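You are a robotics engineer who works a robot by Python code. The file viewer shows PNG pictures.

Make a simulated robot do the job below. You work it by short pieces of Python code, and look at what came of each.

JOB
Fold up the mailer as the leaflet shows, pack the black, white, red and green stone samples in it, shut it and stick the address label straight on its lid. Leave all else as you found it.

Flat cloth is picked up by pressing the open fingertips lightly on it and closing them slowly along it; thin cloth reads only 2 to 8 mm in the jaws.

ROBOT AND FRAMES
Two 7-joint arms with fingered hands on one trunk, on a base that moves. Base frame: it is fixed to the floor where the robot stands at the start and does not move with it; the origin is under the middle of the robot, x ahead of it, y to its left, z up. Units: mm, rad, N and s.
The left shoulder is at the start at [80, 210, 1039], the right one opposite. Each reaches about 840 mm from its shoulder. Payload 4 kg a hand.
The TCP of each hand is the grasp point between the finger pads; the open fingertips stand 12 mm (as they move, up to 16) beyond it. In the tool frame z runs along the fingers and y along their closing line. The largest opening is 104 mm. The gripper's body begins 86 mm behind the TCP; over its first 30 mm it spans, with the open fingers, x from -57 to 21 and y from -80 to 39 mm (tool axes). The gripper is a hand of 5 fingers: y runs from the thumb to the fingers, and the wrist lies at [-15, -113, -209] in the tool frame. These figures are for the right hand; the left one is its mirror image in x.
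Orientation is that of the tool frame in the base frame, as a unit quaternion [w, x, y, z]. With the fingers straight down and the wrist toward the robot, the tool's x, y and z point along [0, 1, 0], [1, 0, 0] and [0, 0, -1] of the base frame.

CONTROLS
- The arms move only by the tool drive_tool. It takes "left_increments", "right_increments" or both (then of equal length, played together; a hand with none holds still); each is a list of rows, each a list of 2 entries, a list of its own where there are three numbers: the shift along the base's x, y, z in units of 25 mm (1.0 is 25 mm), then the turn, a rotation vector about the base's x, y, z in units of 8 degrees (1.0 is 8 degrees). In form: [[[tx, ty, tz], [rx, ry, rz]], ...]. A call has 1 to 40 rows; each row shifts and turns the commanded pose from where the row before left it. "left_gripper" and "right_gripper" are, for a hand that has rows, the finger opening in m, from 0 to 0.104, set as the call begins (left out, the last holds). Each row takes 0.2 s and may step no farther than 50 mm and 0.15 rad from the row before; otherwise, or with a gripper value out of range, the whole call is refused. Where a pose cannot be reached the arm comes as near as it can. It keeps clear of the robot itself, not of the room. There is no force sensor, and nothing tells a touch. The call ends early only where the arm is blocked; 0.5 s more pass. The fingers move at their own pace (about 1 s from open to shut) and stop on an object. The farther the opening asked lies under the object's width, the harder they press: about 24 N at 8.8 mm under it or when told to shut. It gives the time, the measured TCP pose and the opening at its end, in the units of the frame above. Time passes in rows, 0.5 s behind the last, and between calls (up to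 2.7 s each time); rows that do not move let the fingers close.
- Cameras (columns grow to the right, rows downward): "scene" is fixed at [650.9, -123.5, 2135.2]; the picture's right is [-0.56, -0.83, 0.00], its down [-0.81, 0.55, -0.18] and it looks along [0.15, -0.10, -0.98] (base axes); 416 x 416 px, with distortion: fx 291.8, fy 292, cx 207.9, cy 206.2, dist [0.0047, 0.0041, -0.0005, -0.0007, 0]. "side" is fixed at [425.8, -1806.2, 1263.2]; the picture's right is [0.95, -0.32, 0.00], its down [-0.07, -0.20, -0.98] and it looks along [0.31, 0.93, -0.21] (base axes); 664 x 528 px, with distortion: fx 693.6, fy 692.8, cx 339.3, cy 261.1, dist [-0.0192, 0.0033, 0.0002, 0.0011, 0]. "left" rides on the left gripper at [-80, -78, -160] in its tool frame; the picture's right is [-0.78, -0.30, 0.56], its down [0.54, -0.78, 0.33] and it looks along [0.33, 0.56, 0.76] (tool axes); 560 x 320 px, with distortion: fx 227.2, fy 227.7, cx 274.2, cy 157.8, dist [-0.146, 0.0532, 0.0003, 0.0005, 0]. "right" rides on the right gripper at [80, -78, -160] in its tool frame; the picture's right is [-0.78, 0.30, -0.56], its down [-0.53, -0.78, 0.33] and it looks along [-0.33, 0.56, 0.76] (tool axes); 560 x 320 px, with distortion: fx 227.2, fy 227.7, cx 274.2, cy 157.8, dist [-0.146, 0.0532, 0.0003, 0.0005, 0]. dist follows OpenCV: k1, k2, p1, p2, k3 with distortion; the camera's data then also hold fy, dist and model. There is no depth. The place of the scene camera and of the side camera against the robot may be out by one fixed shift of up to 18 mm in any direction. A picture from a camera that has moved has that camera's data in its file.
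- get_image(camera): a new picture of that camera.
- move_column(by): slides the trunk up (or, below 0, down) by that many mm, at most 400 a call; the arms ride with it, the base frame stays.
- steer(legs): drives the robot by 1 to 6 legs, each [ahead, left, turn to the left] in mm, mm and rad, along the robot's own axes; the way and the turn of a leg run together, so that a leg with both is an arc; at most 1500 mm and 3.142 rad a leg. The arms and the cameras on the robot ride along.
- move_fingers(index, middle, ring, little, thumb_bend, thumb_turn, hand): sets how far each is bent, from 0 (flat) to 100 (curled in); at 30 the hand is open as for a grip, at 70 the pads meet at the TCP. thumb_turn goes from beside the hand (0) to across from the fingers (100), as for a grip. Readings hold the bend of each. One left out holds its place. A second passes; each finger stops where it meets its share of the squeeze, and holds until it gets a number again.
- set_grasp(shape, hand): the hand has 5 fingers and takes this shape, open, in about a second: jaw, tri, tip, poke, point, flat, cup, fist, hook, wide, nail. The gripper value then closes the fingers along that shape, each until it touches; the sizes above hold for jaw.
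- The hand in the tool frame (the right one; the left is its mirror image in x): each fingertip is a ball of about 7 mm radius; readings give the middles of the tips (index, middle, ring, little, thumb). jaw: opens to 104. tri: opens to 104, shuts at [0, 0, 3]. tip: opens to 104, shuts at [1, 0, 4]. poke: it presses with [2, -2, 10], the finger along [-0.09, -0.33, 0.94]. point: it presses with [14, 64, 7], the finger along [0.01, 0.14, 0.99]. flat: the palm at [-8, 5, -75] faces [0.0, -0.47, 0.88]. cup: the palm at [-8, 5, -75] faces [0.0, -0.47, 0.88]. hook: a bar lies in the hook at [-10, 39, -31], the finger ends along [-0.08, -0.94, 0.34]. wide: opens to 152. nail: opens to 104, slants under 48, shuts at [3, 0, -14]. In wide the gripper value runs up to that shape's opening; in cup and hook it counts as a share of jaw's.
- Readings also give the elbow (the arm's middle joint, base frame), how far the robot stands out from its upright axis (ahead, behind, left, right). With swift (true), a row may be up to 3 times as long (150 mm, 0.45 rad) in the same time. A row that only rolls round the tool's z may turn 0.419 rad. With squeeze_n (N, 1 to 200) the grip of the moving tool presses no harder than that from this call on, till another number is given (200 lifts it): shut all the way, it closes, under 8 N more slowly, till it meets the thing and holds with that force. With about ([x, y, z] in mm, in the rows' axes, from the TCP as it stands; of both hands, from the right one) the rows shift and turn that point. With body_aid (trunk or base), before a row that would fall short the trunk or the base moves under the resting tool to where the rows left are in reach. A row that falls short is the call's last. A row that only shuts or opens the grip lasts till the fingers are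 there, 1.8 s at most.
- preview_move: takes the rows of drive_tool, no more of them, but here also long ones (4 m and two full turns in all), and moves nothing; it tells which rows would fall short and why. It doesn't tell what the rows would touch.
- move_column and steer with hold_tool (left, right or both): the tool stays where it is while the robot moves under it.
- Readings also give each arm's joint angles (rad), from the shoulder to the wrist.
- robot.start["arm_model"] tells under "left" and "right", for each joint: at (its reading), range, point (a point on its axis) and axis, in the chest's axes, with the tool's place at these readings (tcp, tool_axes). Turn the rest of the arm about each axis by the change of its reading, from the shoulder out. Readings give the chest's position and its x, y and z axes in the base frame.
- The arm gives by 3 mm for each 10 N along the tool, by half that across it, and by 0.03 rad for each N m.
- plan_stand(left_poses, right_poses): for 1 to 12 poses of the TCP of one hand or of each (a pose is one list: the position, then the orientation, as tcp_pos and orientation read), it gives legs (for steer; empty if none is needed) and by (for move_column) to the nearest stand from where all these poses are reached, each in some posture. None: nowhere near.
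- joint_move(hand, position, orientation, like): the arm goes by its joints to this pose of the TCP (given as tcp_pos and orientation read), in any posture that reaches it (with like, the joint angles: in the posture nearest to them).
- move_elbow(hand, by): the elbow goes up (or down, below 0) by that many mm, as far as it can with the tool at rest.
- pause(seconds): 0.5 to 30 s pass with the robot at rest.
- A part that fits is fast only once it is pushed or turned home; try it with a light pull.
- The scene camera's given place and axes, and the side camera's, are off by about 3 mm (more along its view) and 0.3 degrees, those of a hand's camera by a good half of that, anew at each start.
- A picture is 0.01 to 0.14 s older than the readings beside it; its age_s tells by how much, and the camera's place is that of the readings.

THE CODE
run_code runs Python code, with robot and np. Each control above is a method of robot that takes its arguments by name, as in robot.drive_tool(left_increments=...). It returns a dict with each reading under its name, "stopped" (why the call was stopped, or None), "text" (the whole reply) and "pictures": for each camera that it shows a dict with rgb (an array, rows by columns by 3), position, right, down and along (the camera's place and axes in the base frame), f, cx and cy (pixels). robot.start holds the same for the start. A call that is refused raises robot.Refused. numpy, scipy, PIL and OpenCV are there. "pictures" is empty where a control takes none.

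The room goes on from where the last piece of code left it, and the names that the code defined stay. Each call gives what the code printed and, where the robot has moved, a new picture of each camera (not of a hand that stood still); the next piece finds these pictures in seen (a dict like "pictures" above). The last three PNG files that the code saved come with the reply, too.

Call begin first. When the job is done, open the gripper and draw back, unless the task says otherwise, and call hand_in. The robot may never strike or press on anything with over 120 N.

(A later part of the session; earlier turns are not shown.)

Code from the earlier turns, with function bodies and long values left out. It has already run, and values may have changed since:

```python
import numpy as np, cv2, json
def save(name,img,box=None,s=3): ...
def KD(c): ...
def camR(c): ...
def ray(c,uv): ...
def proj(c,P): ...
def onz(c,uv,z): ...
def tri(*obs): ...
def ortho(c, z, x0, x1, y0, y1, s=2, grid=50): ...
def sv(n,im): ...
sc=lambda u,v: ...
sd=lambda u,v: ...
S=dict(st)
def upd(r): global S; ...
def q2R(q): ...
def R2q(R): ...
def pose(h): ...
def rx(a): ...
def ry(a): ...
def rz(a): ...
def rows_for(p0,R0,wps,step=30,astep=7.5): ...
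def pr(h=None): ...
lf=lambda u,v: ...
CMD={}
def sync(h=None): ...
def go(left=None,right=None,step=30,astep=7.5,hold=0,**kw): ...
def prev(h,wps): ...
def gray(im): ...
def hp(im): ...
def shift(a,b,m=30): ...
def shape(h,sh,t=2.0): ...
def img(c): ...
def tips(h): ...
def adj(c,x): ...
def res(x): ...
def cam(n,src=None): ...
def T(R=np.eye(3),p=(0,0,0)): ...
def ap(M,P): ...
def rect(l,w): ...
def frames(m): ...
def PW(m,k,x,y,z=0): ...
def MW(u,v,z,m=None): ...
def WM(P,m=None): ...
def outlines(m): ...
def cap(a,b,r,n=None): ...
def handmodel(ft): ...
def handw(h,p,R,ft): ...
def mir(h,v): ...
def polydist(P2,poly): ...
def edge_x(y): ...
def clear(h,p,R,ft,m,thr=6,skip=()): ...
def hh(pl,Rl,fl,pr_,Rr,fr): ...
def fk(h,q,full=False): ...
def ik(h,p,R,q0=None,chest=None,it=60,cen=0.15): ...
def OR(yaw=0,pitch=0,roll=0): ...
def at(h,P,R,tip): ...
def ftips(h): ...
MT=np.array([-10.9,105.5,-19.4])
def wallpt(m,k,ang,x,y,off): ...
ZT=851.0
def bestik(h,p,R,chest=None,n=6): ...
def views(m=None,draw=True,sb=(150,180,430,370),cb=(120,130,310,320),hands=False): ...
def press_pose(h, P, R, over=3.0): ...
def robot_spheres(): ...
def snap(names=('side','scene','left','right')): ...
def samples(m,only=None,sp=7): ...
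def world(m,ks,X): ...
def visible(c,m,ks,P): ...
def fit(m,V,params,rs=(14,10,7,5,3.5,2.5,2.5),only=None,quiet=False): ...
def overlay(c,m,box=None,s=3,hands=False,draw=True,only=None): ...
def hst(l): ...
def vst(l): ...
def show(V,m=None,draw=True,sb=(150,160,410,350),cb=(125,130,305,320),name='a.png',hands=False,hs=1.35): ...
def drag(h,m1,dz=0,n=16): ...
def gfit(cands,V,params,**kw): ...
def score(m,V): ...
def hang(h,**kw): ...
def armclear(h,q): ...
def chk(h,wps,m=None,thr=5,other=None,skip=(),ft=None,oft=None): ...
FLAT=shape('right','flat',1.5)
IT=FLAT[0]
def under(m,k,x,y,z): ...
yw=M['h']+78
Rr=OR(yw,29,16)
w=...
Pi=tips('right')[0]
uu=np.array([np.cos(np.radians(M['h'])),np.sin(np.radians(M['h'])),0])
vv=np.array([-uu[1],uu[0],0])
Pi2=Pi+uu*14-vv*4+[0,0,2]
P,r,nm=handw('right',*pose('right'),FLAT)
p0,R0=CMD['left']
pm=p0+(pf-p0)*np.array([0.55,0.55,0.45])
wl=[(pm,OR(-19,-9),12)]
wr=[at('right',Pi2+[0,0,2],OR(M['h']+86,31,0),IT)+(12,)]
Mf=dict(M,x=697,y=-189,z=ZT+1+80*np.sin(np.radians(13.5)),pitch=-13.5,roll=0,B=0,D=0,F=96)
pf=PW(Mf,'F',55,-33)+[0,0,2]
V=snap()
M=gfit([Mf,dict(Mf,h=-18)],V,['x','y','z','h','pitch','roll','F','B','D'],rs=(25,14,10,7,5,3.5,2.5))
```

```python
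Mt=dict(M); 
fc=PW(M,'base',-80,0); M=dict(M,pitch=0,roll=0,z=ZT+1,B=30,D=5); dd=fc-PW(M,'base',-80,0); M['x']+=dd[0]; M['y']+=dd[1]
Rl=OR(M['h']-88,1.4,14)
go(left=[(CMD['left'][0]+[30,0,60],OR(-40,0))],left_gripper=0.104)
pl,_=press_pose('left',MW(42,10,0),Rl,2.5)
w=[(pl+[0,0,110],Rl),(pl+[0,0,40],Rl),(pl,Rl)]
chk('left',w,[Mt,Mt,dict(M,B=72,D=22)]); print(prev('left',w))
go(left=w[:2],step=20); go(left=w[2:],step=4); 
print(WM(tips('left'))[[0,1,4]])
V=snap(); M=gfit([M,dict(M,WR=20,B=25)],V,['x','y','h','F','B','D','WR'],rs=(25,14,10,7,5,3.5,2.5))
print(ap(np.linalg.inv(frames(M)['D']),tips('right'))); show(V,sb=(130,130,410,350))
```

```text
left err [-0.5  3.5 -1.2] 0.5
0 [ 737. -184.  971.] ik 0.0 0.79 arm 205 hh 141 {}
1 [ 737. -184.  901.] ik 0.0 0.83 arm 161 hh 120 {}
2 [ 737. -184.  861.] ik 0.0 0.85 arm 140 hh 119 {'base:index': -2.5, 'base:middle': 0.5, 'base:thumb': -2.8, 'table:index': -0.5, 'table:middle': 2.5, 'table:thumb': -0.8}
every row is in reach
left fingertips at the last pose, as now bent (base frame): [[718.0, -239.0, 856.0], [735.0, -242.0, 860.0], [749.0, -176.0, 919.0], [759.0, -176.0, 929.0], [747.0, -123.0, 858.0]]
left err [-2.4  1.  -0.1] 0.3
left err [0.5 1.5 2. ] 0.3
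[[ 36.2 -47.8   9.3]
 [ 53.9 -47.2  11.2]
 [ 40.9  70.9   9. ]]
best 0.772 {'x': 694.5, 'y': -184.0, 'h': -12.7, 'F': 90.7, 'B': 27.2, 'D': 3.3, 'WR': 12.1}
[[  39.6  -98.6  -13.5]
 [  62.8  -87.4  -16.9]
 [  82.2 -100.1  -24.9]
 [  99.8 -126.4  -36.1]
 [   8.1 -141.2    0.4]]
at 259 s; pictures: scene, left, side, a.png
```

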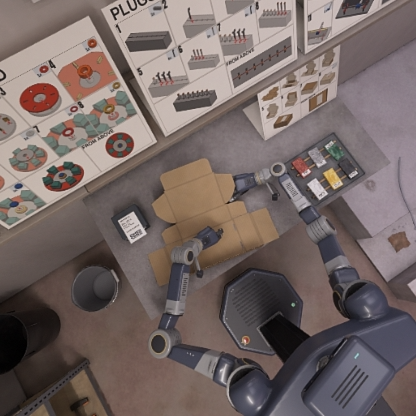

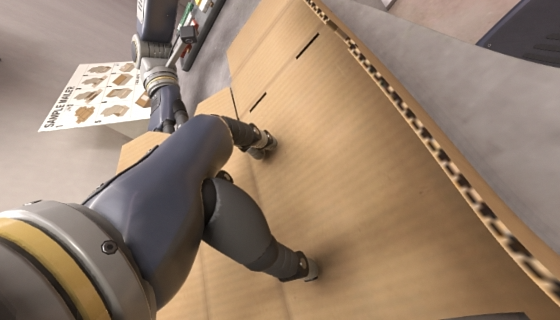

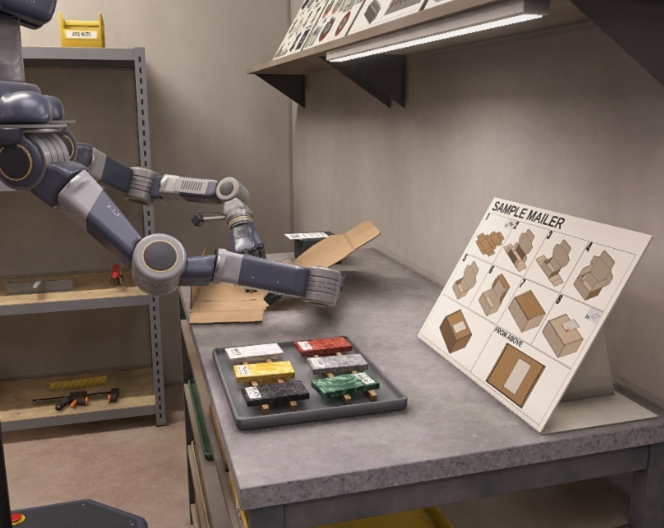

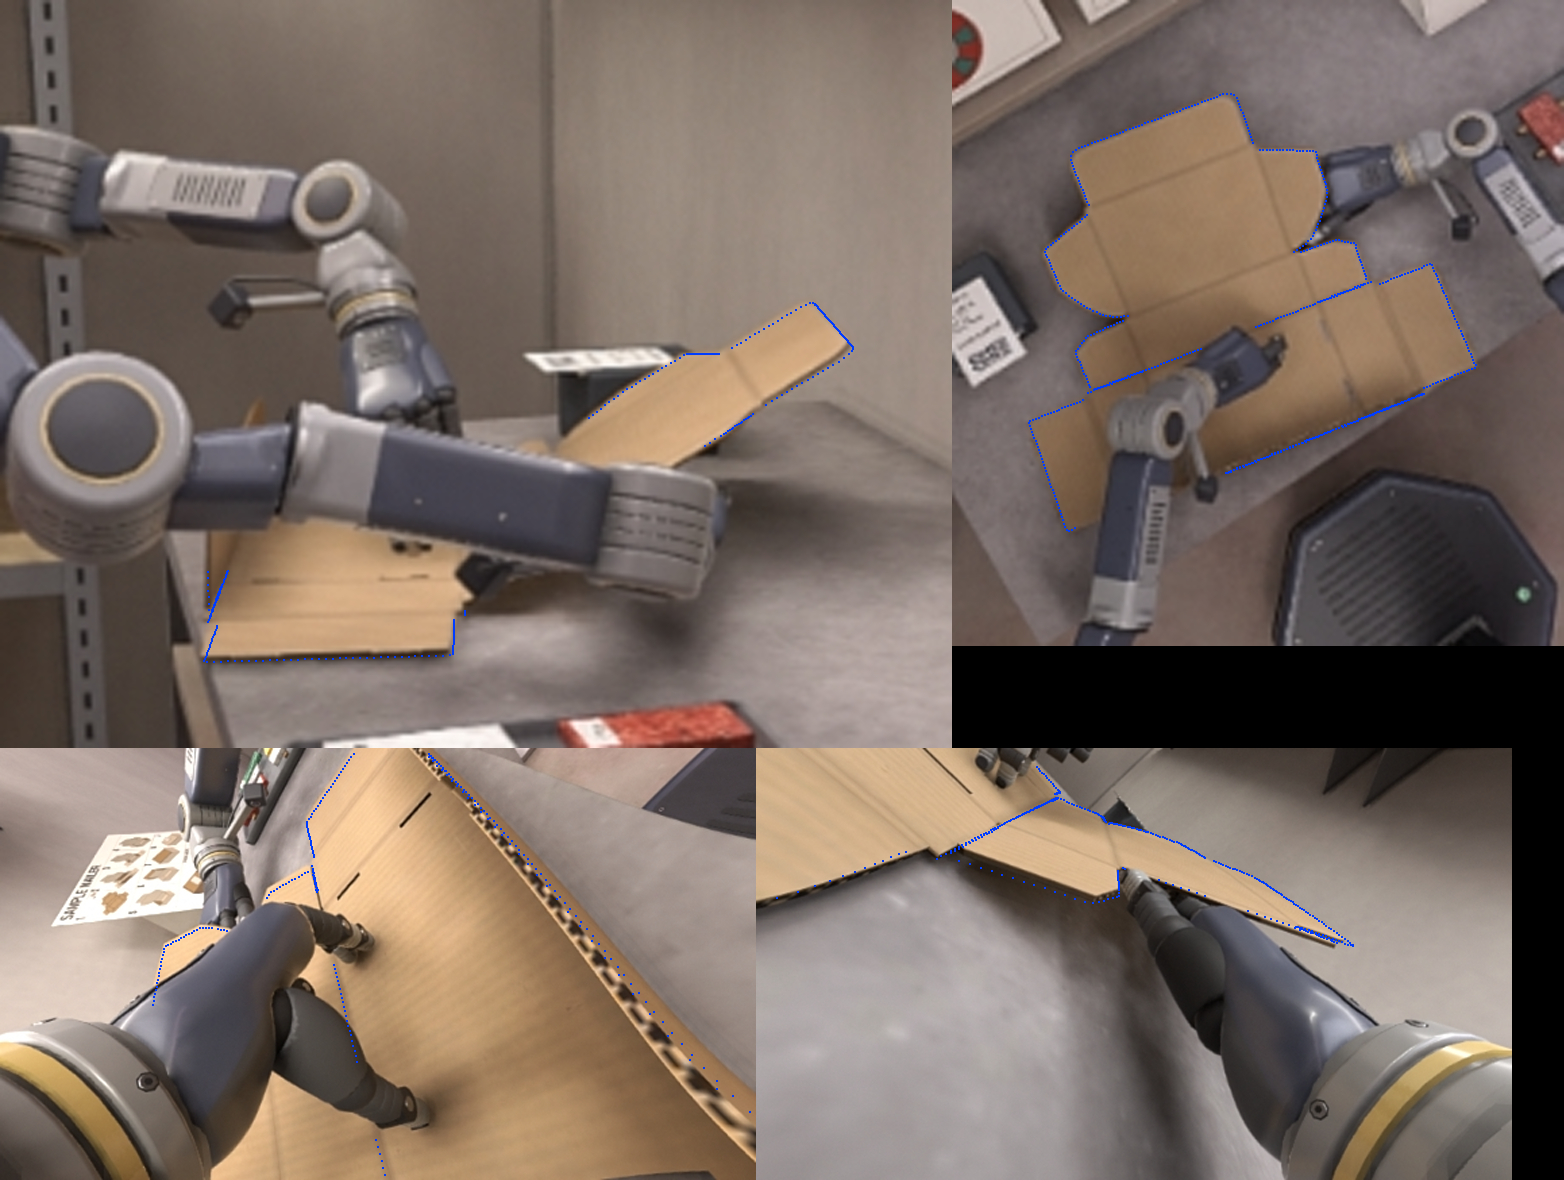

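```python
hh0=M['h']; w=[];ms=[]
for B,D,h,ro,pi,yw in ((30,6,52,-24,32,86),(38,9,66,-32,35,86),(48,13,82,-38,38,86),(58,17,96,-42,41,88),(68,20,105,-45,42,90),(74,21,108,-45,42,90)):
    m=dict(M,B=B,D=D,WR=10); ms.append(m); w.append(at('right',PW(m,'D',h,-90,-9),OR(hh0+yw,pi,ro),IT))
chk('right',w,ms,thr=0); print(prev('right',w))
for (p,R),m in zip(w,ms): print(ap(np.linalg.inv(frames(m)['D']),p+R@FLAT[4]), clear('left',*CMD['left'],ftips('left'),m,15,skip=('base',)))
```

```text
0 [ 880. -390.  858.] ik 0.0 0.57 arm 52 hh 120 {'D:index': -6.3, 'D:middle_m': -5.4, 'D:middle': -7.8, 'D:ring_m': -5.7, 'D:ring': -5.9, 'WR:index_p': -9.1, 'WR:middle_p': -9.8, 'WR:middle_m': -1.4, 'WR:ring_p': -9.1, 'WR:ring_m': -3.0, 'WR:little_p': -9.8, 'WR:little_m': -8.2, 'WR:little': -3.1, 'WR:thumb': -7.4, 'WR:palm': -9.3}
1 [ 888. -389.  888.] ik 0.0 0.64 arm 64 hh 126 {'D:index': -6.0, 'D:middle_m': -6.9, 'D:middle': -6.5, 'D:ring_m': -8.6, 'D:ring': -7.6, 'WR:index_p': -9.8, 'WR:middle_p': -9.1, 'WR:middle_m': -3.7, 'WR:ring_p': -9.5, 'WR:ring_m': -6.3, 'WR:ring': -1.3, 'WR:little_p': -7.5, 'WR:little_m': -6.5, 'WR:thumb': -7.1, 'WR:palm': -8.7}
2 [ 883. -385.  926.] ik 0.0 0.73 arm 82 hh 119 {'D:index_m': -1.0, 'D:index': -5.4, 'D:middle_m': -8.4, 'D:middle': -6.1, 'D:ring_m': -4.3, 'D:ring': -1.3, 'WR:index_p': -9.9, 'WR:middle_p': -9.4, 'WR:middle_m': -8.4, 'WR:ring_p': -7.9, 'WR:ring_m': -6.9, 'WR:thumb': -8.7, 'WR:palm': -4.4}
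3 [ 868. -376.  959.] ik 0.0 0.66 arm 85 hh 111 {'D:index_m': -3.6, 'D:index': -7.1, 'D:middle_m': -3.1, 'D:middle': -0.8, 'WR:index_p': -8.2, 'WR:index_m': -2.1, 'WR:middle_p': -2.9, 'WR:middle_m': -3.1, 'WR:thumb': -7.6}
4 [ 842. -366.  981.] ik 0.0 0.62 arm 86 hh 103 {'D:index_m': -6.4, 'D:index': -7.0, 'WR:index_p': -7.8, 'WR:index_m': -6.8, 'WR:thumb': -8.4}
5 [ 822. -362.  988.] ik 0.0 0.63 arm 86 hh 100 {'D:index_m': -8.1, 'D:index': -7.1, 'WR:index_p': -9.8, 'WR:index_m': -8.8, 'WR:index': -0.2, 'WR:thumb': -8.8}
every row is in reach
right fingertips at the last pose, as now bent (base frame): [[767.0, -293.0, 1040.0], [784.0, -287.0, 1055.0], [799.0, -300.0, 1069.0], [815.0, -328.0, 1077.0], [746.0, -334.0, 1010.0]]
[  21.5 -132.2    3.3] {'table:index': 0.2, 'table:middle': 2.0, 'table:thumb': -0.8}
[  35.9 -132.6    3. ] {'table:index': 0.2, 'table:middle': 2.0, 'table:thumb': -0.8}
[  53.2 -132.8    5.1] {'table:index': 0.2, 'table:middle': 2.0, 'table:thumb': -0.8}
[  69.4 -133.7    6.5] {'table:index': 0.2, 'table:middle': 2.0, 'table:thumb': -0.8}
[  81.1 -134.4    8.8] {'table:index': 0.2, 'table:middle': 2.0, 'table:thumb': -0.8}
[  86.5 -134.4   11.6] {'table:index': 0.2, 'table:middle': 2.0, 'table:thumb': -0.8}
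at 261 s; pictures: scene, side
```

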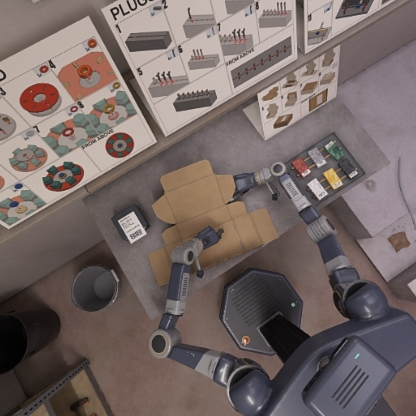

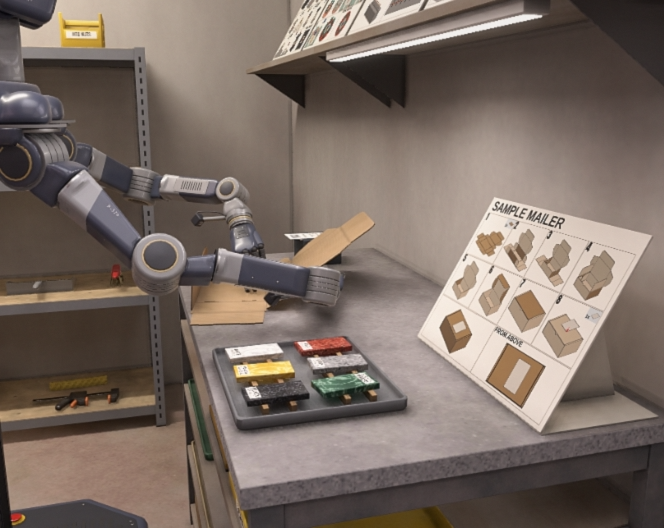

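```python
s=open('lib1.py').read(); i=s.index('def handmodel'); j=s.index('def handw')
s2=s[i:j].replace("L=(46,29,21) if i<3 else (36,26,20)","L=np.array([0.48,0.31,0.21])*(85,91,86,69)[i]"); exec(s2); open('lib4.py','w').write(s2)
upd(robot.move_fingers(thumb_turn=18,hand='right')); upd(robot.pause(seconds=1)); print(S['right_bend'],S['right_fingertips'][4],tips('right')[4])
chk('right',w,ms,thr=0)
go(right=w[:1],step=5,astep=3)
go(right=w[1:],step=8,astep=4)
upd(robot.pause(seconds=2))
V=snap(); M=gfit([ms[-1],dict(ms[-1],B=80,D=10)],V,['x','y','h','F','B','D','WR','K'],rs=(25,14,10,7,5,3.5,2.5))
print(WM(tips('left'))[[0,1,4]]); show(V,sb=(130,110,410,350))
```

```text
[0.0, 0.0, 0.0, 2.0, 32.0, 6.0] [39.6, 54.0, -40.8] [ 819.1 -355.9  886.8]
0 [ 880. -390.  858.] ik 0.0 0.57 arm 52 hh 126 {'D:index_m': -3.1, 'D:index': -7.8, 'D:middle_m': -6.0, 'D:middle': -2.9, 'D:ring_m': -5.1, 'D:ring': -3.1, 'WR:index_p': -9.5, 'WR:index_m': -1.5, 'WR:middle_p': -6.6, 'WR:middle_m': -6.0, 'WR:ring_p': -8.1, 'WR:ring_m': -7.1, 'WR:ring': -1.5, 'WR:thumb': -1.2, 'WR:palm': -9.3}
1 [ 888. -389.  888.] ik 0.0 0.64 arm 64 hh 124 {'D:index_m': -3.9, 'D:index': -7.6, 'D:middle_m': -3.9, 'D:middle': -1.4, 'D:ring_m': -2.1, 'D:ring': -0.2, 'WR:index_p': -9.6, 'WR:index_m': -2.7, 'WR:middle_p': -3.9, 'WR:middle_m': -3.9, 'WR:ring_p': -4.1, 'WR:ring_m': -3.1, 'WR:thumb': -0.9, 'WR:palm': -8.7}
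2 [ 883. -385.  926.] ik 0.0 0.73 arm 81 hh 117 {'D:index_m': -5.2, 'D:index': -7.1, 'WR:index_p': -9.8, 'WR:index_m': -5.5, 'WR:index': -0.9, 'WR:thumb': -3.2, 'WR:palm': -4.4}
3 [ 868. -376.  959.] ik 0.0 0.66 arm 84 hh 109 {'D:index_m': -7.5, 'D:index': -7.8, 'WR:index_p': -8.6, 'WR:index_m': -8.5, 'WR:index': -2.7, 'WR:thumb': -5.1}
4 [ 842. -366.  981.] ik 0.0 0.63 arm 85 hh 103 {'D:index_m': -8.3, 'D:index': -7.3, 'WR:index_p': -4.7, 'WR:index_m': -7.8, 'WR:index': -3.4, 'WR:thumb': -8.0}
5 [ 822. -362.  988.] ik 0.0 0.63 arm 85 hh 100 {'D:index_m': -7.2, 'D:index': -6.2, 'WR:index_p': -3.3, 'WR:index_m': -6.6, 'WR:index': -3.1, 'WR:thumb': -7.8}
right err [ 0.4 -0.5 -1.8] 0.2
right err [ 0.2 -1.9 -1.3] 0.1
best 0.748 {'x': 694.7, 'y': -184.6, 'h': -13.0, 'F': 90.7, 'B': 87.0, 'D': 7.3, 'WR': 2.5, 'K': -5.6}
[[ 35.6 -41.9   8.8]
 [ 51.3 -47.6  12.1]
 [ 38.1  67.   10.3]]
at 275 s; pictures: scene, right, side, a.png
```

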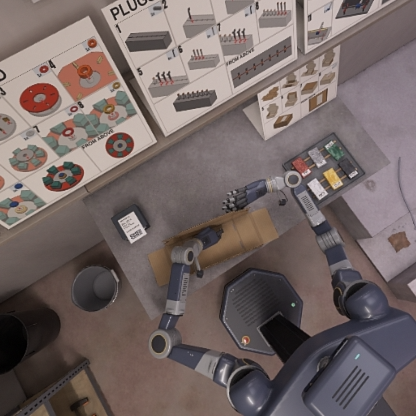

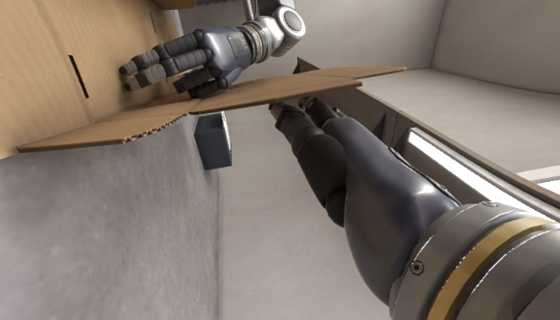

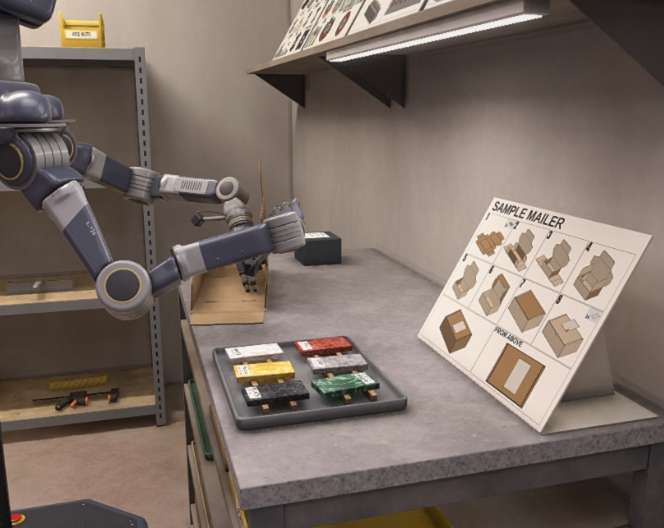

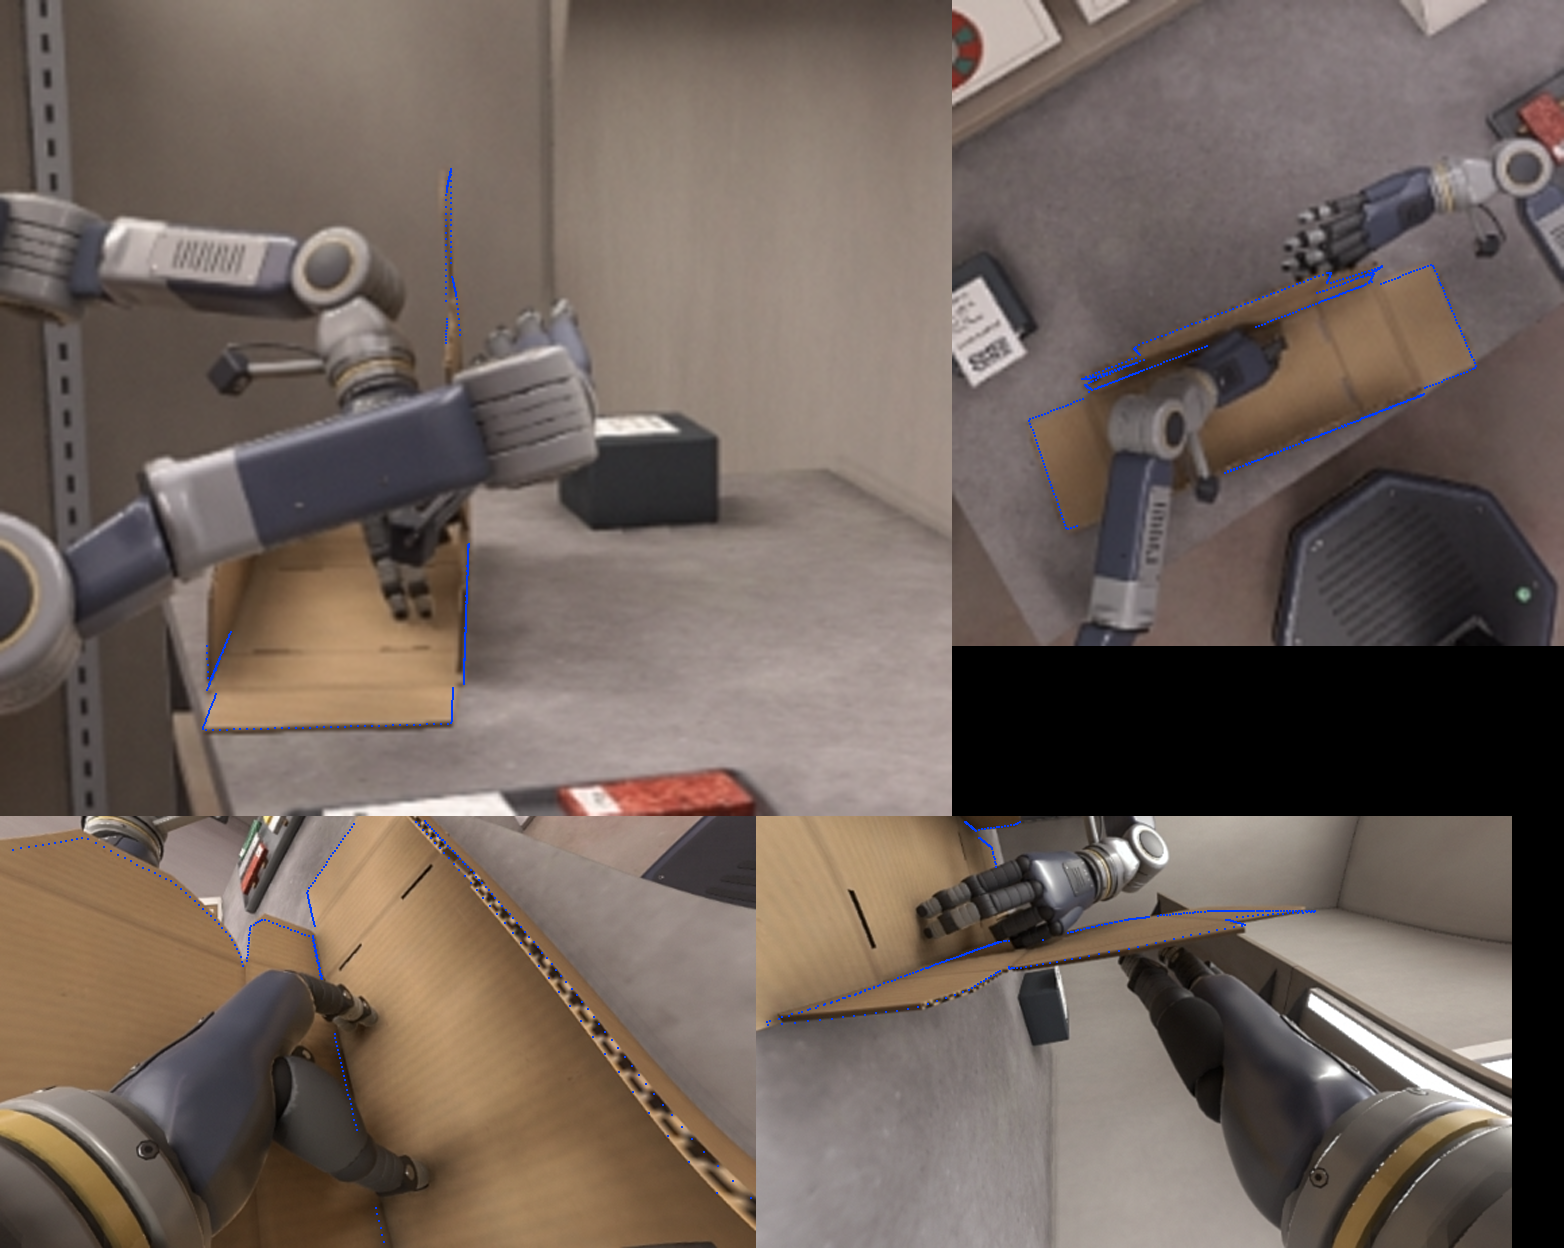

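```python
w=[at('right',PW(dict(M,B=B,D=D),'D',h,-90,-10),OR(hh0+yw,pi,ro),IT) for B,D,h,ro,pi,yw in ((72,4,104,-45,42,90),(58,1,98,-42,41,88),(42,0,92,-38,38,86))]
go(right=w,step=10); upd(robot.pause(seconds=2))
V=snap(); M=gfit([dict(M,B=52,D=0,WR=0,K=0)],V,['x','y','h','F','B','D','WR','K'],rs=(25,14,10,7,5,3.5,2.5))
FL2=FLAT.copy(); FL2[4]=[107,-46,-90]
mend=dict(M,B=128,D=7)
for ry_,u,v,pi in ((-90,-22,60,15),(-82,-8,60,15),(-82,-8,75,18),(-85,-15,80,20)):
    R=OR(M['h']+ry_,pi,0); p,R=at('left',MW(u,v,9),R,MT)
    print(ry_,u,v,pi,ik('left',p,R)[1:3],clear('left',p,R,FL2,mend,10))
```

```text
right err [ 0.4 -0.6 -1.6] 0.1
best 0.857 {'x': 691.1, 'y': -182.4, 'h': -12.6, 'F': 94.0, 'B': 53.1, 'D': 4.0, 'WR': 2.6, 'K': -1.9}
-90 -22 60 15 (0.0, 0.42) {'base:index': -2.4, 'base:middle_m': 8.6, 'base:middle': 0.1, 'base:ring': 1.9, 'base:little': 4.5, 'FL:thumb_p': 9.9, 'table:index': -0.4, 'table:middle': 2.1, 'table:ring': 3.9, 'table:little': 6.5}
-82 -8 60 15 (0.0, 0.51) {'base:index': -2.4, 'base:middle_m': 8.6, 'base:middle': 0.1, 'base:ring': 1.9, 'base:little': 4.5, 'FL:thumb_p': 0.6, 'table:index': -0.4, 'table:middle': 2.1, 'table:ring': 3.9, 'table:little': 6.5}
-82 -8 75 18 (0.0, 0.46) {'base:index_m': 9.3, 'base:index': -3.1, 'base:middle_m': 7.7, 'base:middle': 0.1, 'base:ring_m': 9.7, 'base:ring': 1.4, 'base:little': 2.6, 'L:little': 4.9, 'table:index': -1.1, 'table:middle_m': 9.7, 'table:middle': 2.1, 'table:ring': 3.4, 'table:little': 4.6}
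-85 -15 80 20 (0.0, 0.4) {'base:index_m': 8.5, 'base:index': -3.5, 'base:middle_m': 7.1, 'base:middle': 0.1, 'base:ring_m': 8.8, 'base:ring': 1.1, 'base:little': 1.4, 'L:little': 2.4, 'table:index': -1.5, 'table:middle_m': 9.1, 'table:middle': 2.1, 'table:ring': 3.1, 'table:little': 3.4}
at 283 s; pictures: scene, right, side
```

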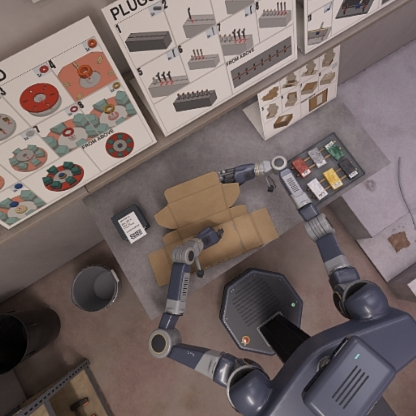

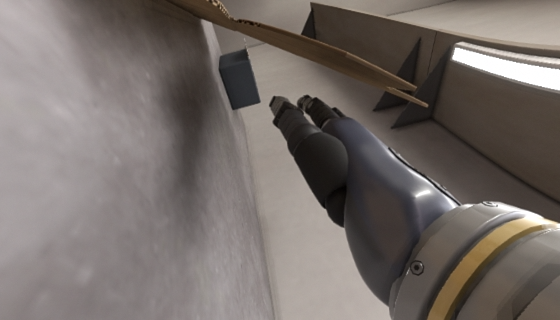

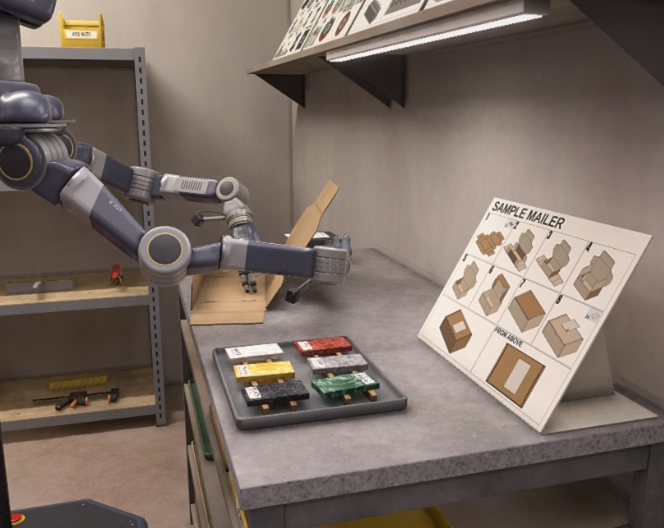

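```python
go(left=[(CMD['left'][0]+[0,0,30],Rl),(MW(0,90,130),OR(M['h']-88,10,5))],step=15)
upd(robot.set_grasp(shape='flat',hand='left')); upd(robot.pause(seconds=1))
upd(robot.move_fingers(thumb_bend=0,thumb_turn=0,hand='left'))
upd(robot.move_fingers(thumb_bend=0,thumb_turn=0,hand='right')); upd(robot.pause(seconds=1))
V=snap(('side','scene')); M=gfit([M],V,['x','y','h','F','B','D'])
Rl=OR(M['h']-90,18,3)
w=[at('left',MW(-12,74,100),Rl,MT),at('left',MW(-12,74,22),Rl,MT),at('left',MW(-12,74,4),Rl,MT)]
chk('left',w,thr=8); print(prev('left',w))
go(left=w[:2],step=20); go(left=w[2:],step=4); print(WM(tips('left')),S['left_fingertips'])
wr=[];ms=[]
for B,D,h,ro in ((46,4,112,-20),(60,5,115,-15),(75,7,118,-8),(90,8,120,0),(102,8,120,0),(114,8,120,0),(124,8,120,0)):
    m=dict(M,B=B,D=D,WR=0); ms.append(m); wr.append(at('right',PW(m,'D',h,-88,-9),OR(M['h']+91,39,ro),IT))
chk('right',wr,ms,thr=-2); print(prev('right',wr))
print(clear('left',*pose('left'),ftips('left'),ms[-1],15,skip=('base',)))
```

```text
left err [-1.   2.7 -1.6] 0.1
best 0.902 {'x': 691.1, 'y': -182.7, 'h': -12.2, 'F': 92.1, 'B': 54.7, 'D': 2.5}
0 [707. -14. 899.] ik 0.0 0.36 arm 159 hh 253 {}
1 [707. -14. 821.] ik 0.0 0.39 arm 85 hh 266 {}
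2 [707. -14. 803.] ik 0.0 0.39 arm 67 hh 272 {'base:index_m': 4.1, 'base:index': -7.8, 'base:middle_m': 1.2, 'base:middle': -4.3, 'base:ring_m': 3.8, 'base:ring': -1.5, 'base:little': 4.0, 'table:index_m': 6.1, 'table:index': -6.2, 'table:middle_m': 3.2, 'table:middle': -2.3, 'table:ring_m': 5.8, 'table:ring': 0.5, 'table:little': 6.0}
every row is in reach
left fingertips at the last pose, as now bent (base frame): [[676.0, -89.0, 851.0], [693.0, -106.0, 855.0], [718.0, -102.0, 858.0], [744.0, -82.0, 863.0], [613.0, 80.0, 868.0]]
left err [-0.4  1.5 -0.8] 0.3
left err [-0.9  2.5  1.8] 0.8
[[ -35.1   87.4    5.9]
 [ -13.9   75.9    8.8]
 [   8.1   84.8   10.4]
 [  30.9  110.5   15.4]
 [-132.1  243.    18.6]] [[-11.1, 95.6, -22.7], [10.2, 107.1, -20.7], [32.3, 98.9, -24.1], [55.4, 75.9, -36.0], [-107.0, -46.2, -89.5]]
0 [ 904. -379.  922.] ik 41.9 0.0 arm 103 hh 280 {'D:index_m': -6.3, 'D:index': -7.5, 'WR:index_p': -10.0, 'WR:index_m': -6.2, 'WR:palm': -7.5}
1 [ 862. -370.  950.] ik 0.0 0.54 arm 108 hh 275 {'D:index_m': -8.3, 'D:index': -7.3, 'WR:index_p': -8.2, 'WR:index_m': -7.9, 'WR:palm': -5.6}
2 [ 804. -358.  970.] ik 0.0 0.53 arm 91 hh 266 {'D:index_m': -2.9, 'WR:index_m': -2.3, 'WR:palm': -3.4}
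3 [ 743. -344.  975.] ik 0.0 0.54 arm 87 hh 254 {}
4 [ 703. -336.  969.] ik 0.0 0.56 arm 89 hh 239 {}
5 [ 665. -327.  955.] ik 0.0 0.56 arm 96 hh 221 {}
6 [ 636. -321.  937.] ik 0.0 0.54 arm 98 hh 206 {}
every row is in reach
right fingertips at the last pose, as now bent (base frame): [[637.0, -262.0, 1017.0], [661.0, -255.0, 1018.0], [681.0, -269.0, 1015.0], [698.0, -297.0, 1010.0], [514.0, -391.0, 976.0]]
{'L:middle_p': 12.8, 'L:middle_m': 13.2, 'L:ring_p': 14.4, 'L:ring_m': 12.7, 'L:little_m': 14.9, 'L:little': 11.1, 'L3:thumb_p': 11.8, 'table:index_m': 9.9, 'table:index': -1.1, 'table:middle_p': 14.7, 'table:middle_m': 6.8, 'table:middle': 1.8, 'table:ring_m': 8.5, 'table:ring': 3.4, 'table:little': 8.4, 'table:thumb_p': 12.6, 'table:thumb': 10.6}
at 297 s; pictures: scene, right, left, side
```

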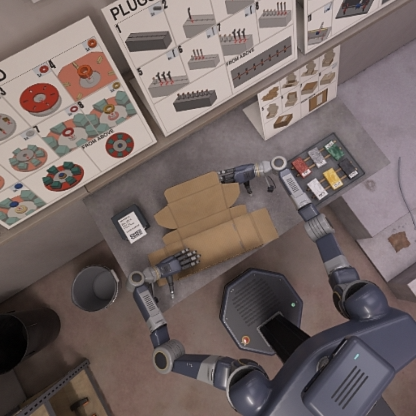

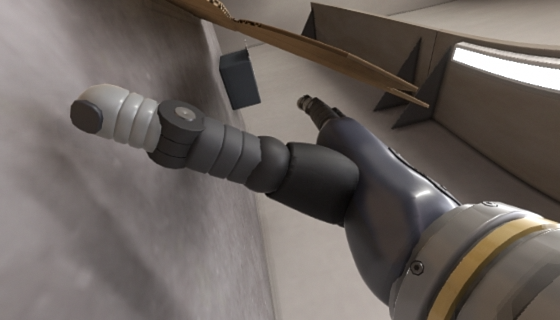

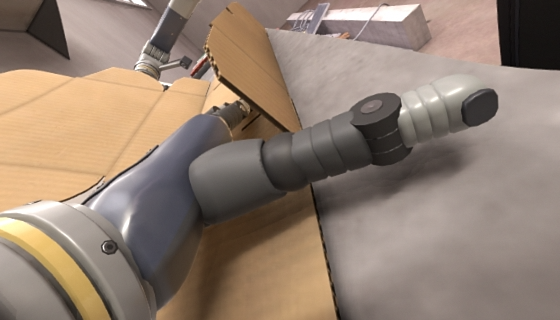

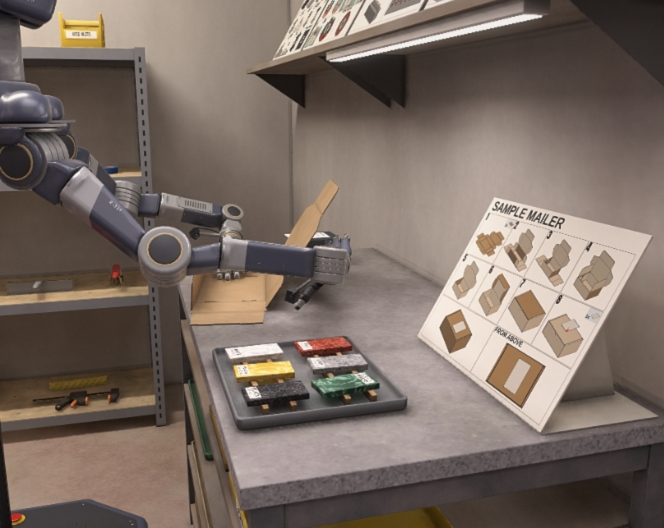

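```python
go(right=wr[1:5],step=8,astep=4); upd(robot.pause(seconds=1))
V=snap(); M=gfit([ms[4]],V,['x','y','h','F','B','D','WR','K'],rs=(25,14,10,7,5,3.5,2.5))
wr=[];ms=[]
for B,D,h,ro in ((110,M['D'],120,0),(118,M['D'],120,0)):
    m=dict(M,B=B,D=D,WR=0); ms.append(m); wr.append(at('right',PW(m,'D',h,-88,-9),OR(M['h']+91,39,ro),IT))
go(right=wr,step=6,astep=4); upd(robot.pause(seconds=2))
V=snap(); M=gfit([ms[-1]],V,['x','y','h','F','B','D','WR','K'],rs=(25,14,10,7,5,3.5,2.5)); show(V,sb=(130,110,410,350))
```

```text
right err [ 0.3 -1.1 -2.2] 0.1
best 0.821 {'x': 685.6, 'y': -186.5, 'h': -16.0, 'F': 94.2, 'B': 101.3, 'D': 3.5, 'WR': 2.3, 'K': -1.2}
right err [-0.5 -0.8 -2.1] 0.1
best 0.867 {'x': 682.9, 'y': -185.4, 'h': -16.9, 'F': 93.3, 'B': 114.9, 'D': 5.6, 'WR': 1.9, 'K': -2.5}
at 309 s; pictures: scene, right, side, a.png
```

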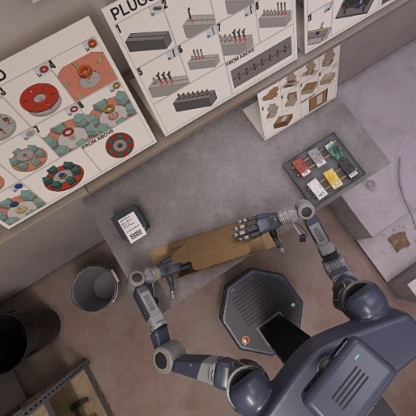

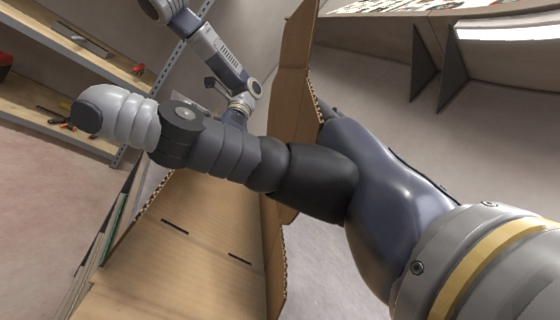

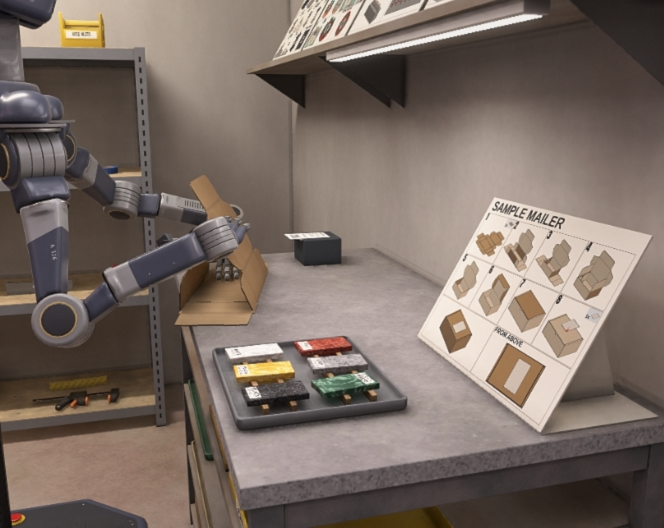

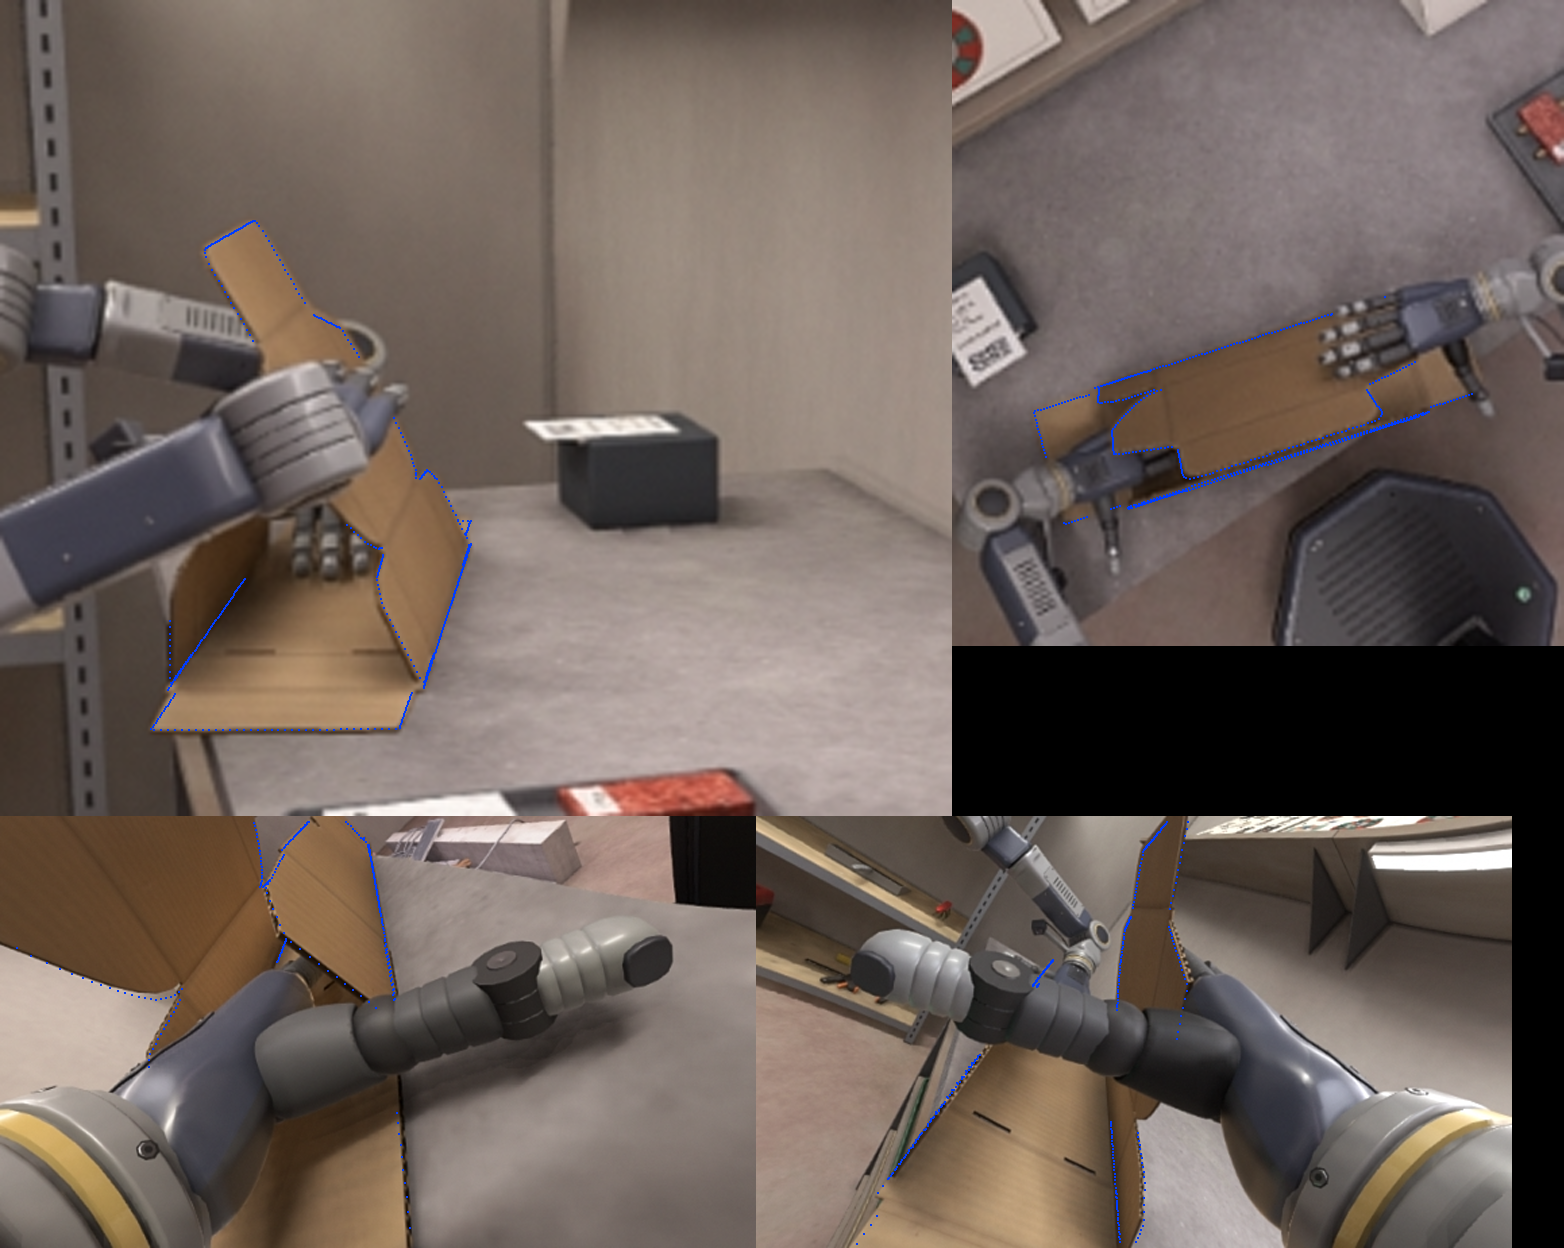

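```python
def lidtip(): return ap(np.linalg.inv(frames(M)['D']),tips('right')[0])
print(lidtip())
for it in range(3):
    lt=lidtip(); dB=126-M['B']
    if dB<1.5: break
    p0=tips('right')[0]; p1=PW(dict(M,B=M['B']+dB),'D',lt[0]-dB*0.4,lt[1],lt[2])
    go(right=(CMD['right'][0]+p1-p0,CMD['right'][1]),step=5); upd(robot.pause(seconds=1))
    V=snap(); M=gfit([dict(M,B=125)],V,['x','y','h','F','B','D','WR','K'],rs=(14,10,7,5,3.5,2.5))
wr=[at('right',PW(dict(M,B=B,D=3),'D',120,-88,-11),CMD['right'][1],IT) for B in (115,100,88,75)]
go(right=wr,step=10); upd(robot.pause(seconds=3))
V=snap(); M=gfit([dict(M,B=91,D=3)],V,['x','y','h','F','B','D','WR','K'],rs=(25,14,10,7,5,3.5,2.5)); show(V,sb=(130,110,410,350))
```

```text
[122.7 -90.2  -8.6]
right err [ 1.2 -0.2 -2.4] 0.1
best 0.879 {'x': 682.7, 'y': -185.0, 'h': -16.8, 'F': 93.9, 'B': 125.3, 'D': 6.0, 'WR': 3.8, 'K': 0.3}
right err [-0.7 -0.3 -2.1] 0.2
best 0.865 {'x': 682.3, 'y': -187.4, 'h': -17.0, 'F': 95.8, 'B': 97.0, 'D': -0.3, 'WR': 2.4, 'K': -1.4}
at 321 s; pictures: scene, right, side, a.png
```

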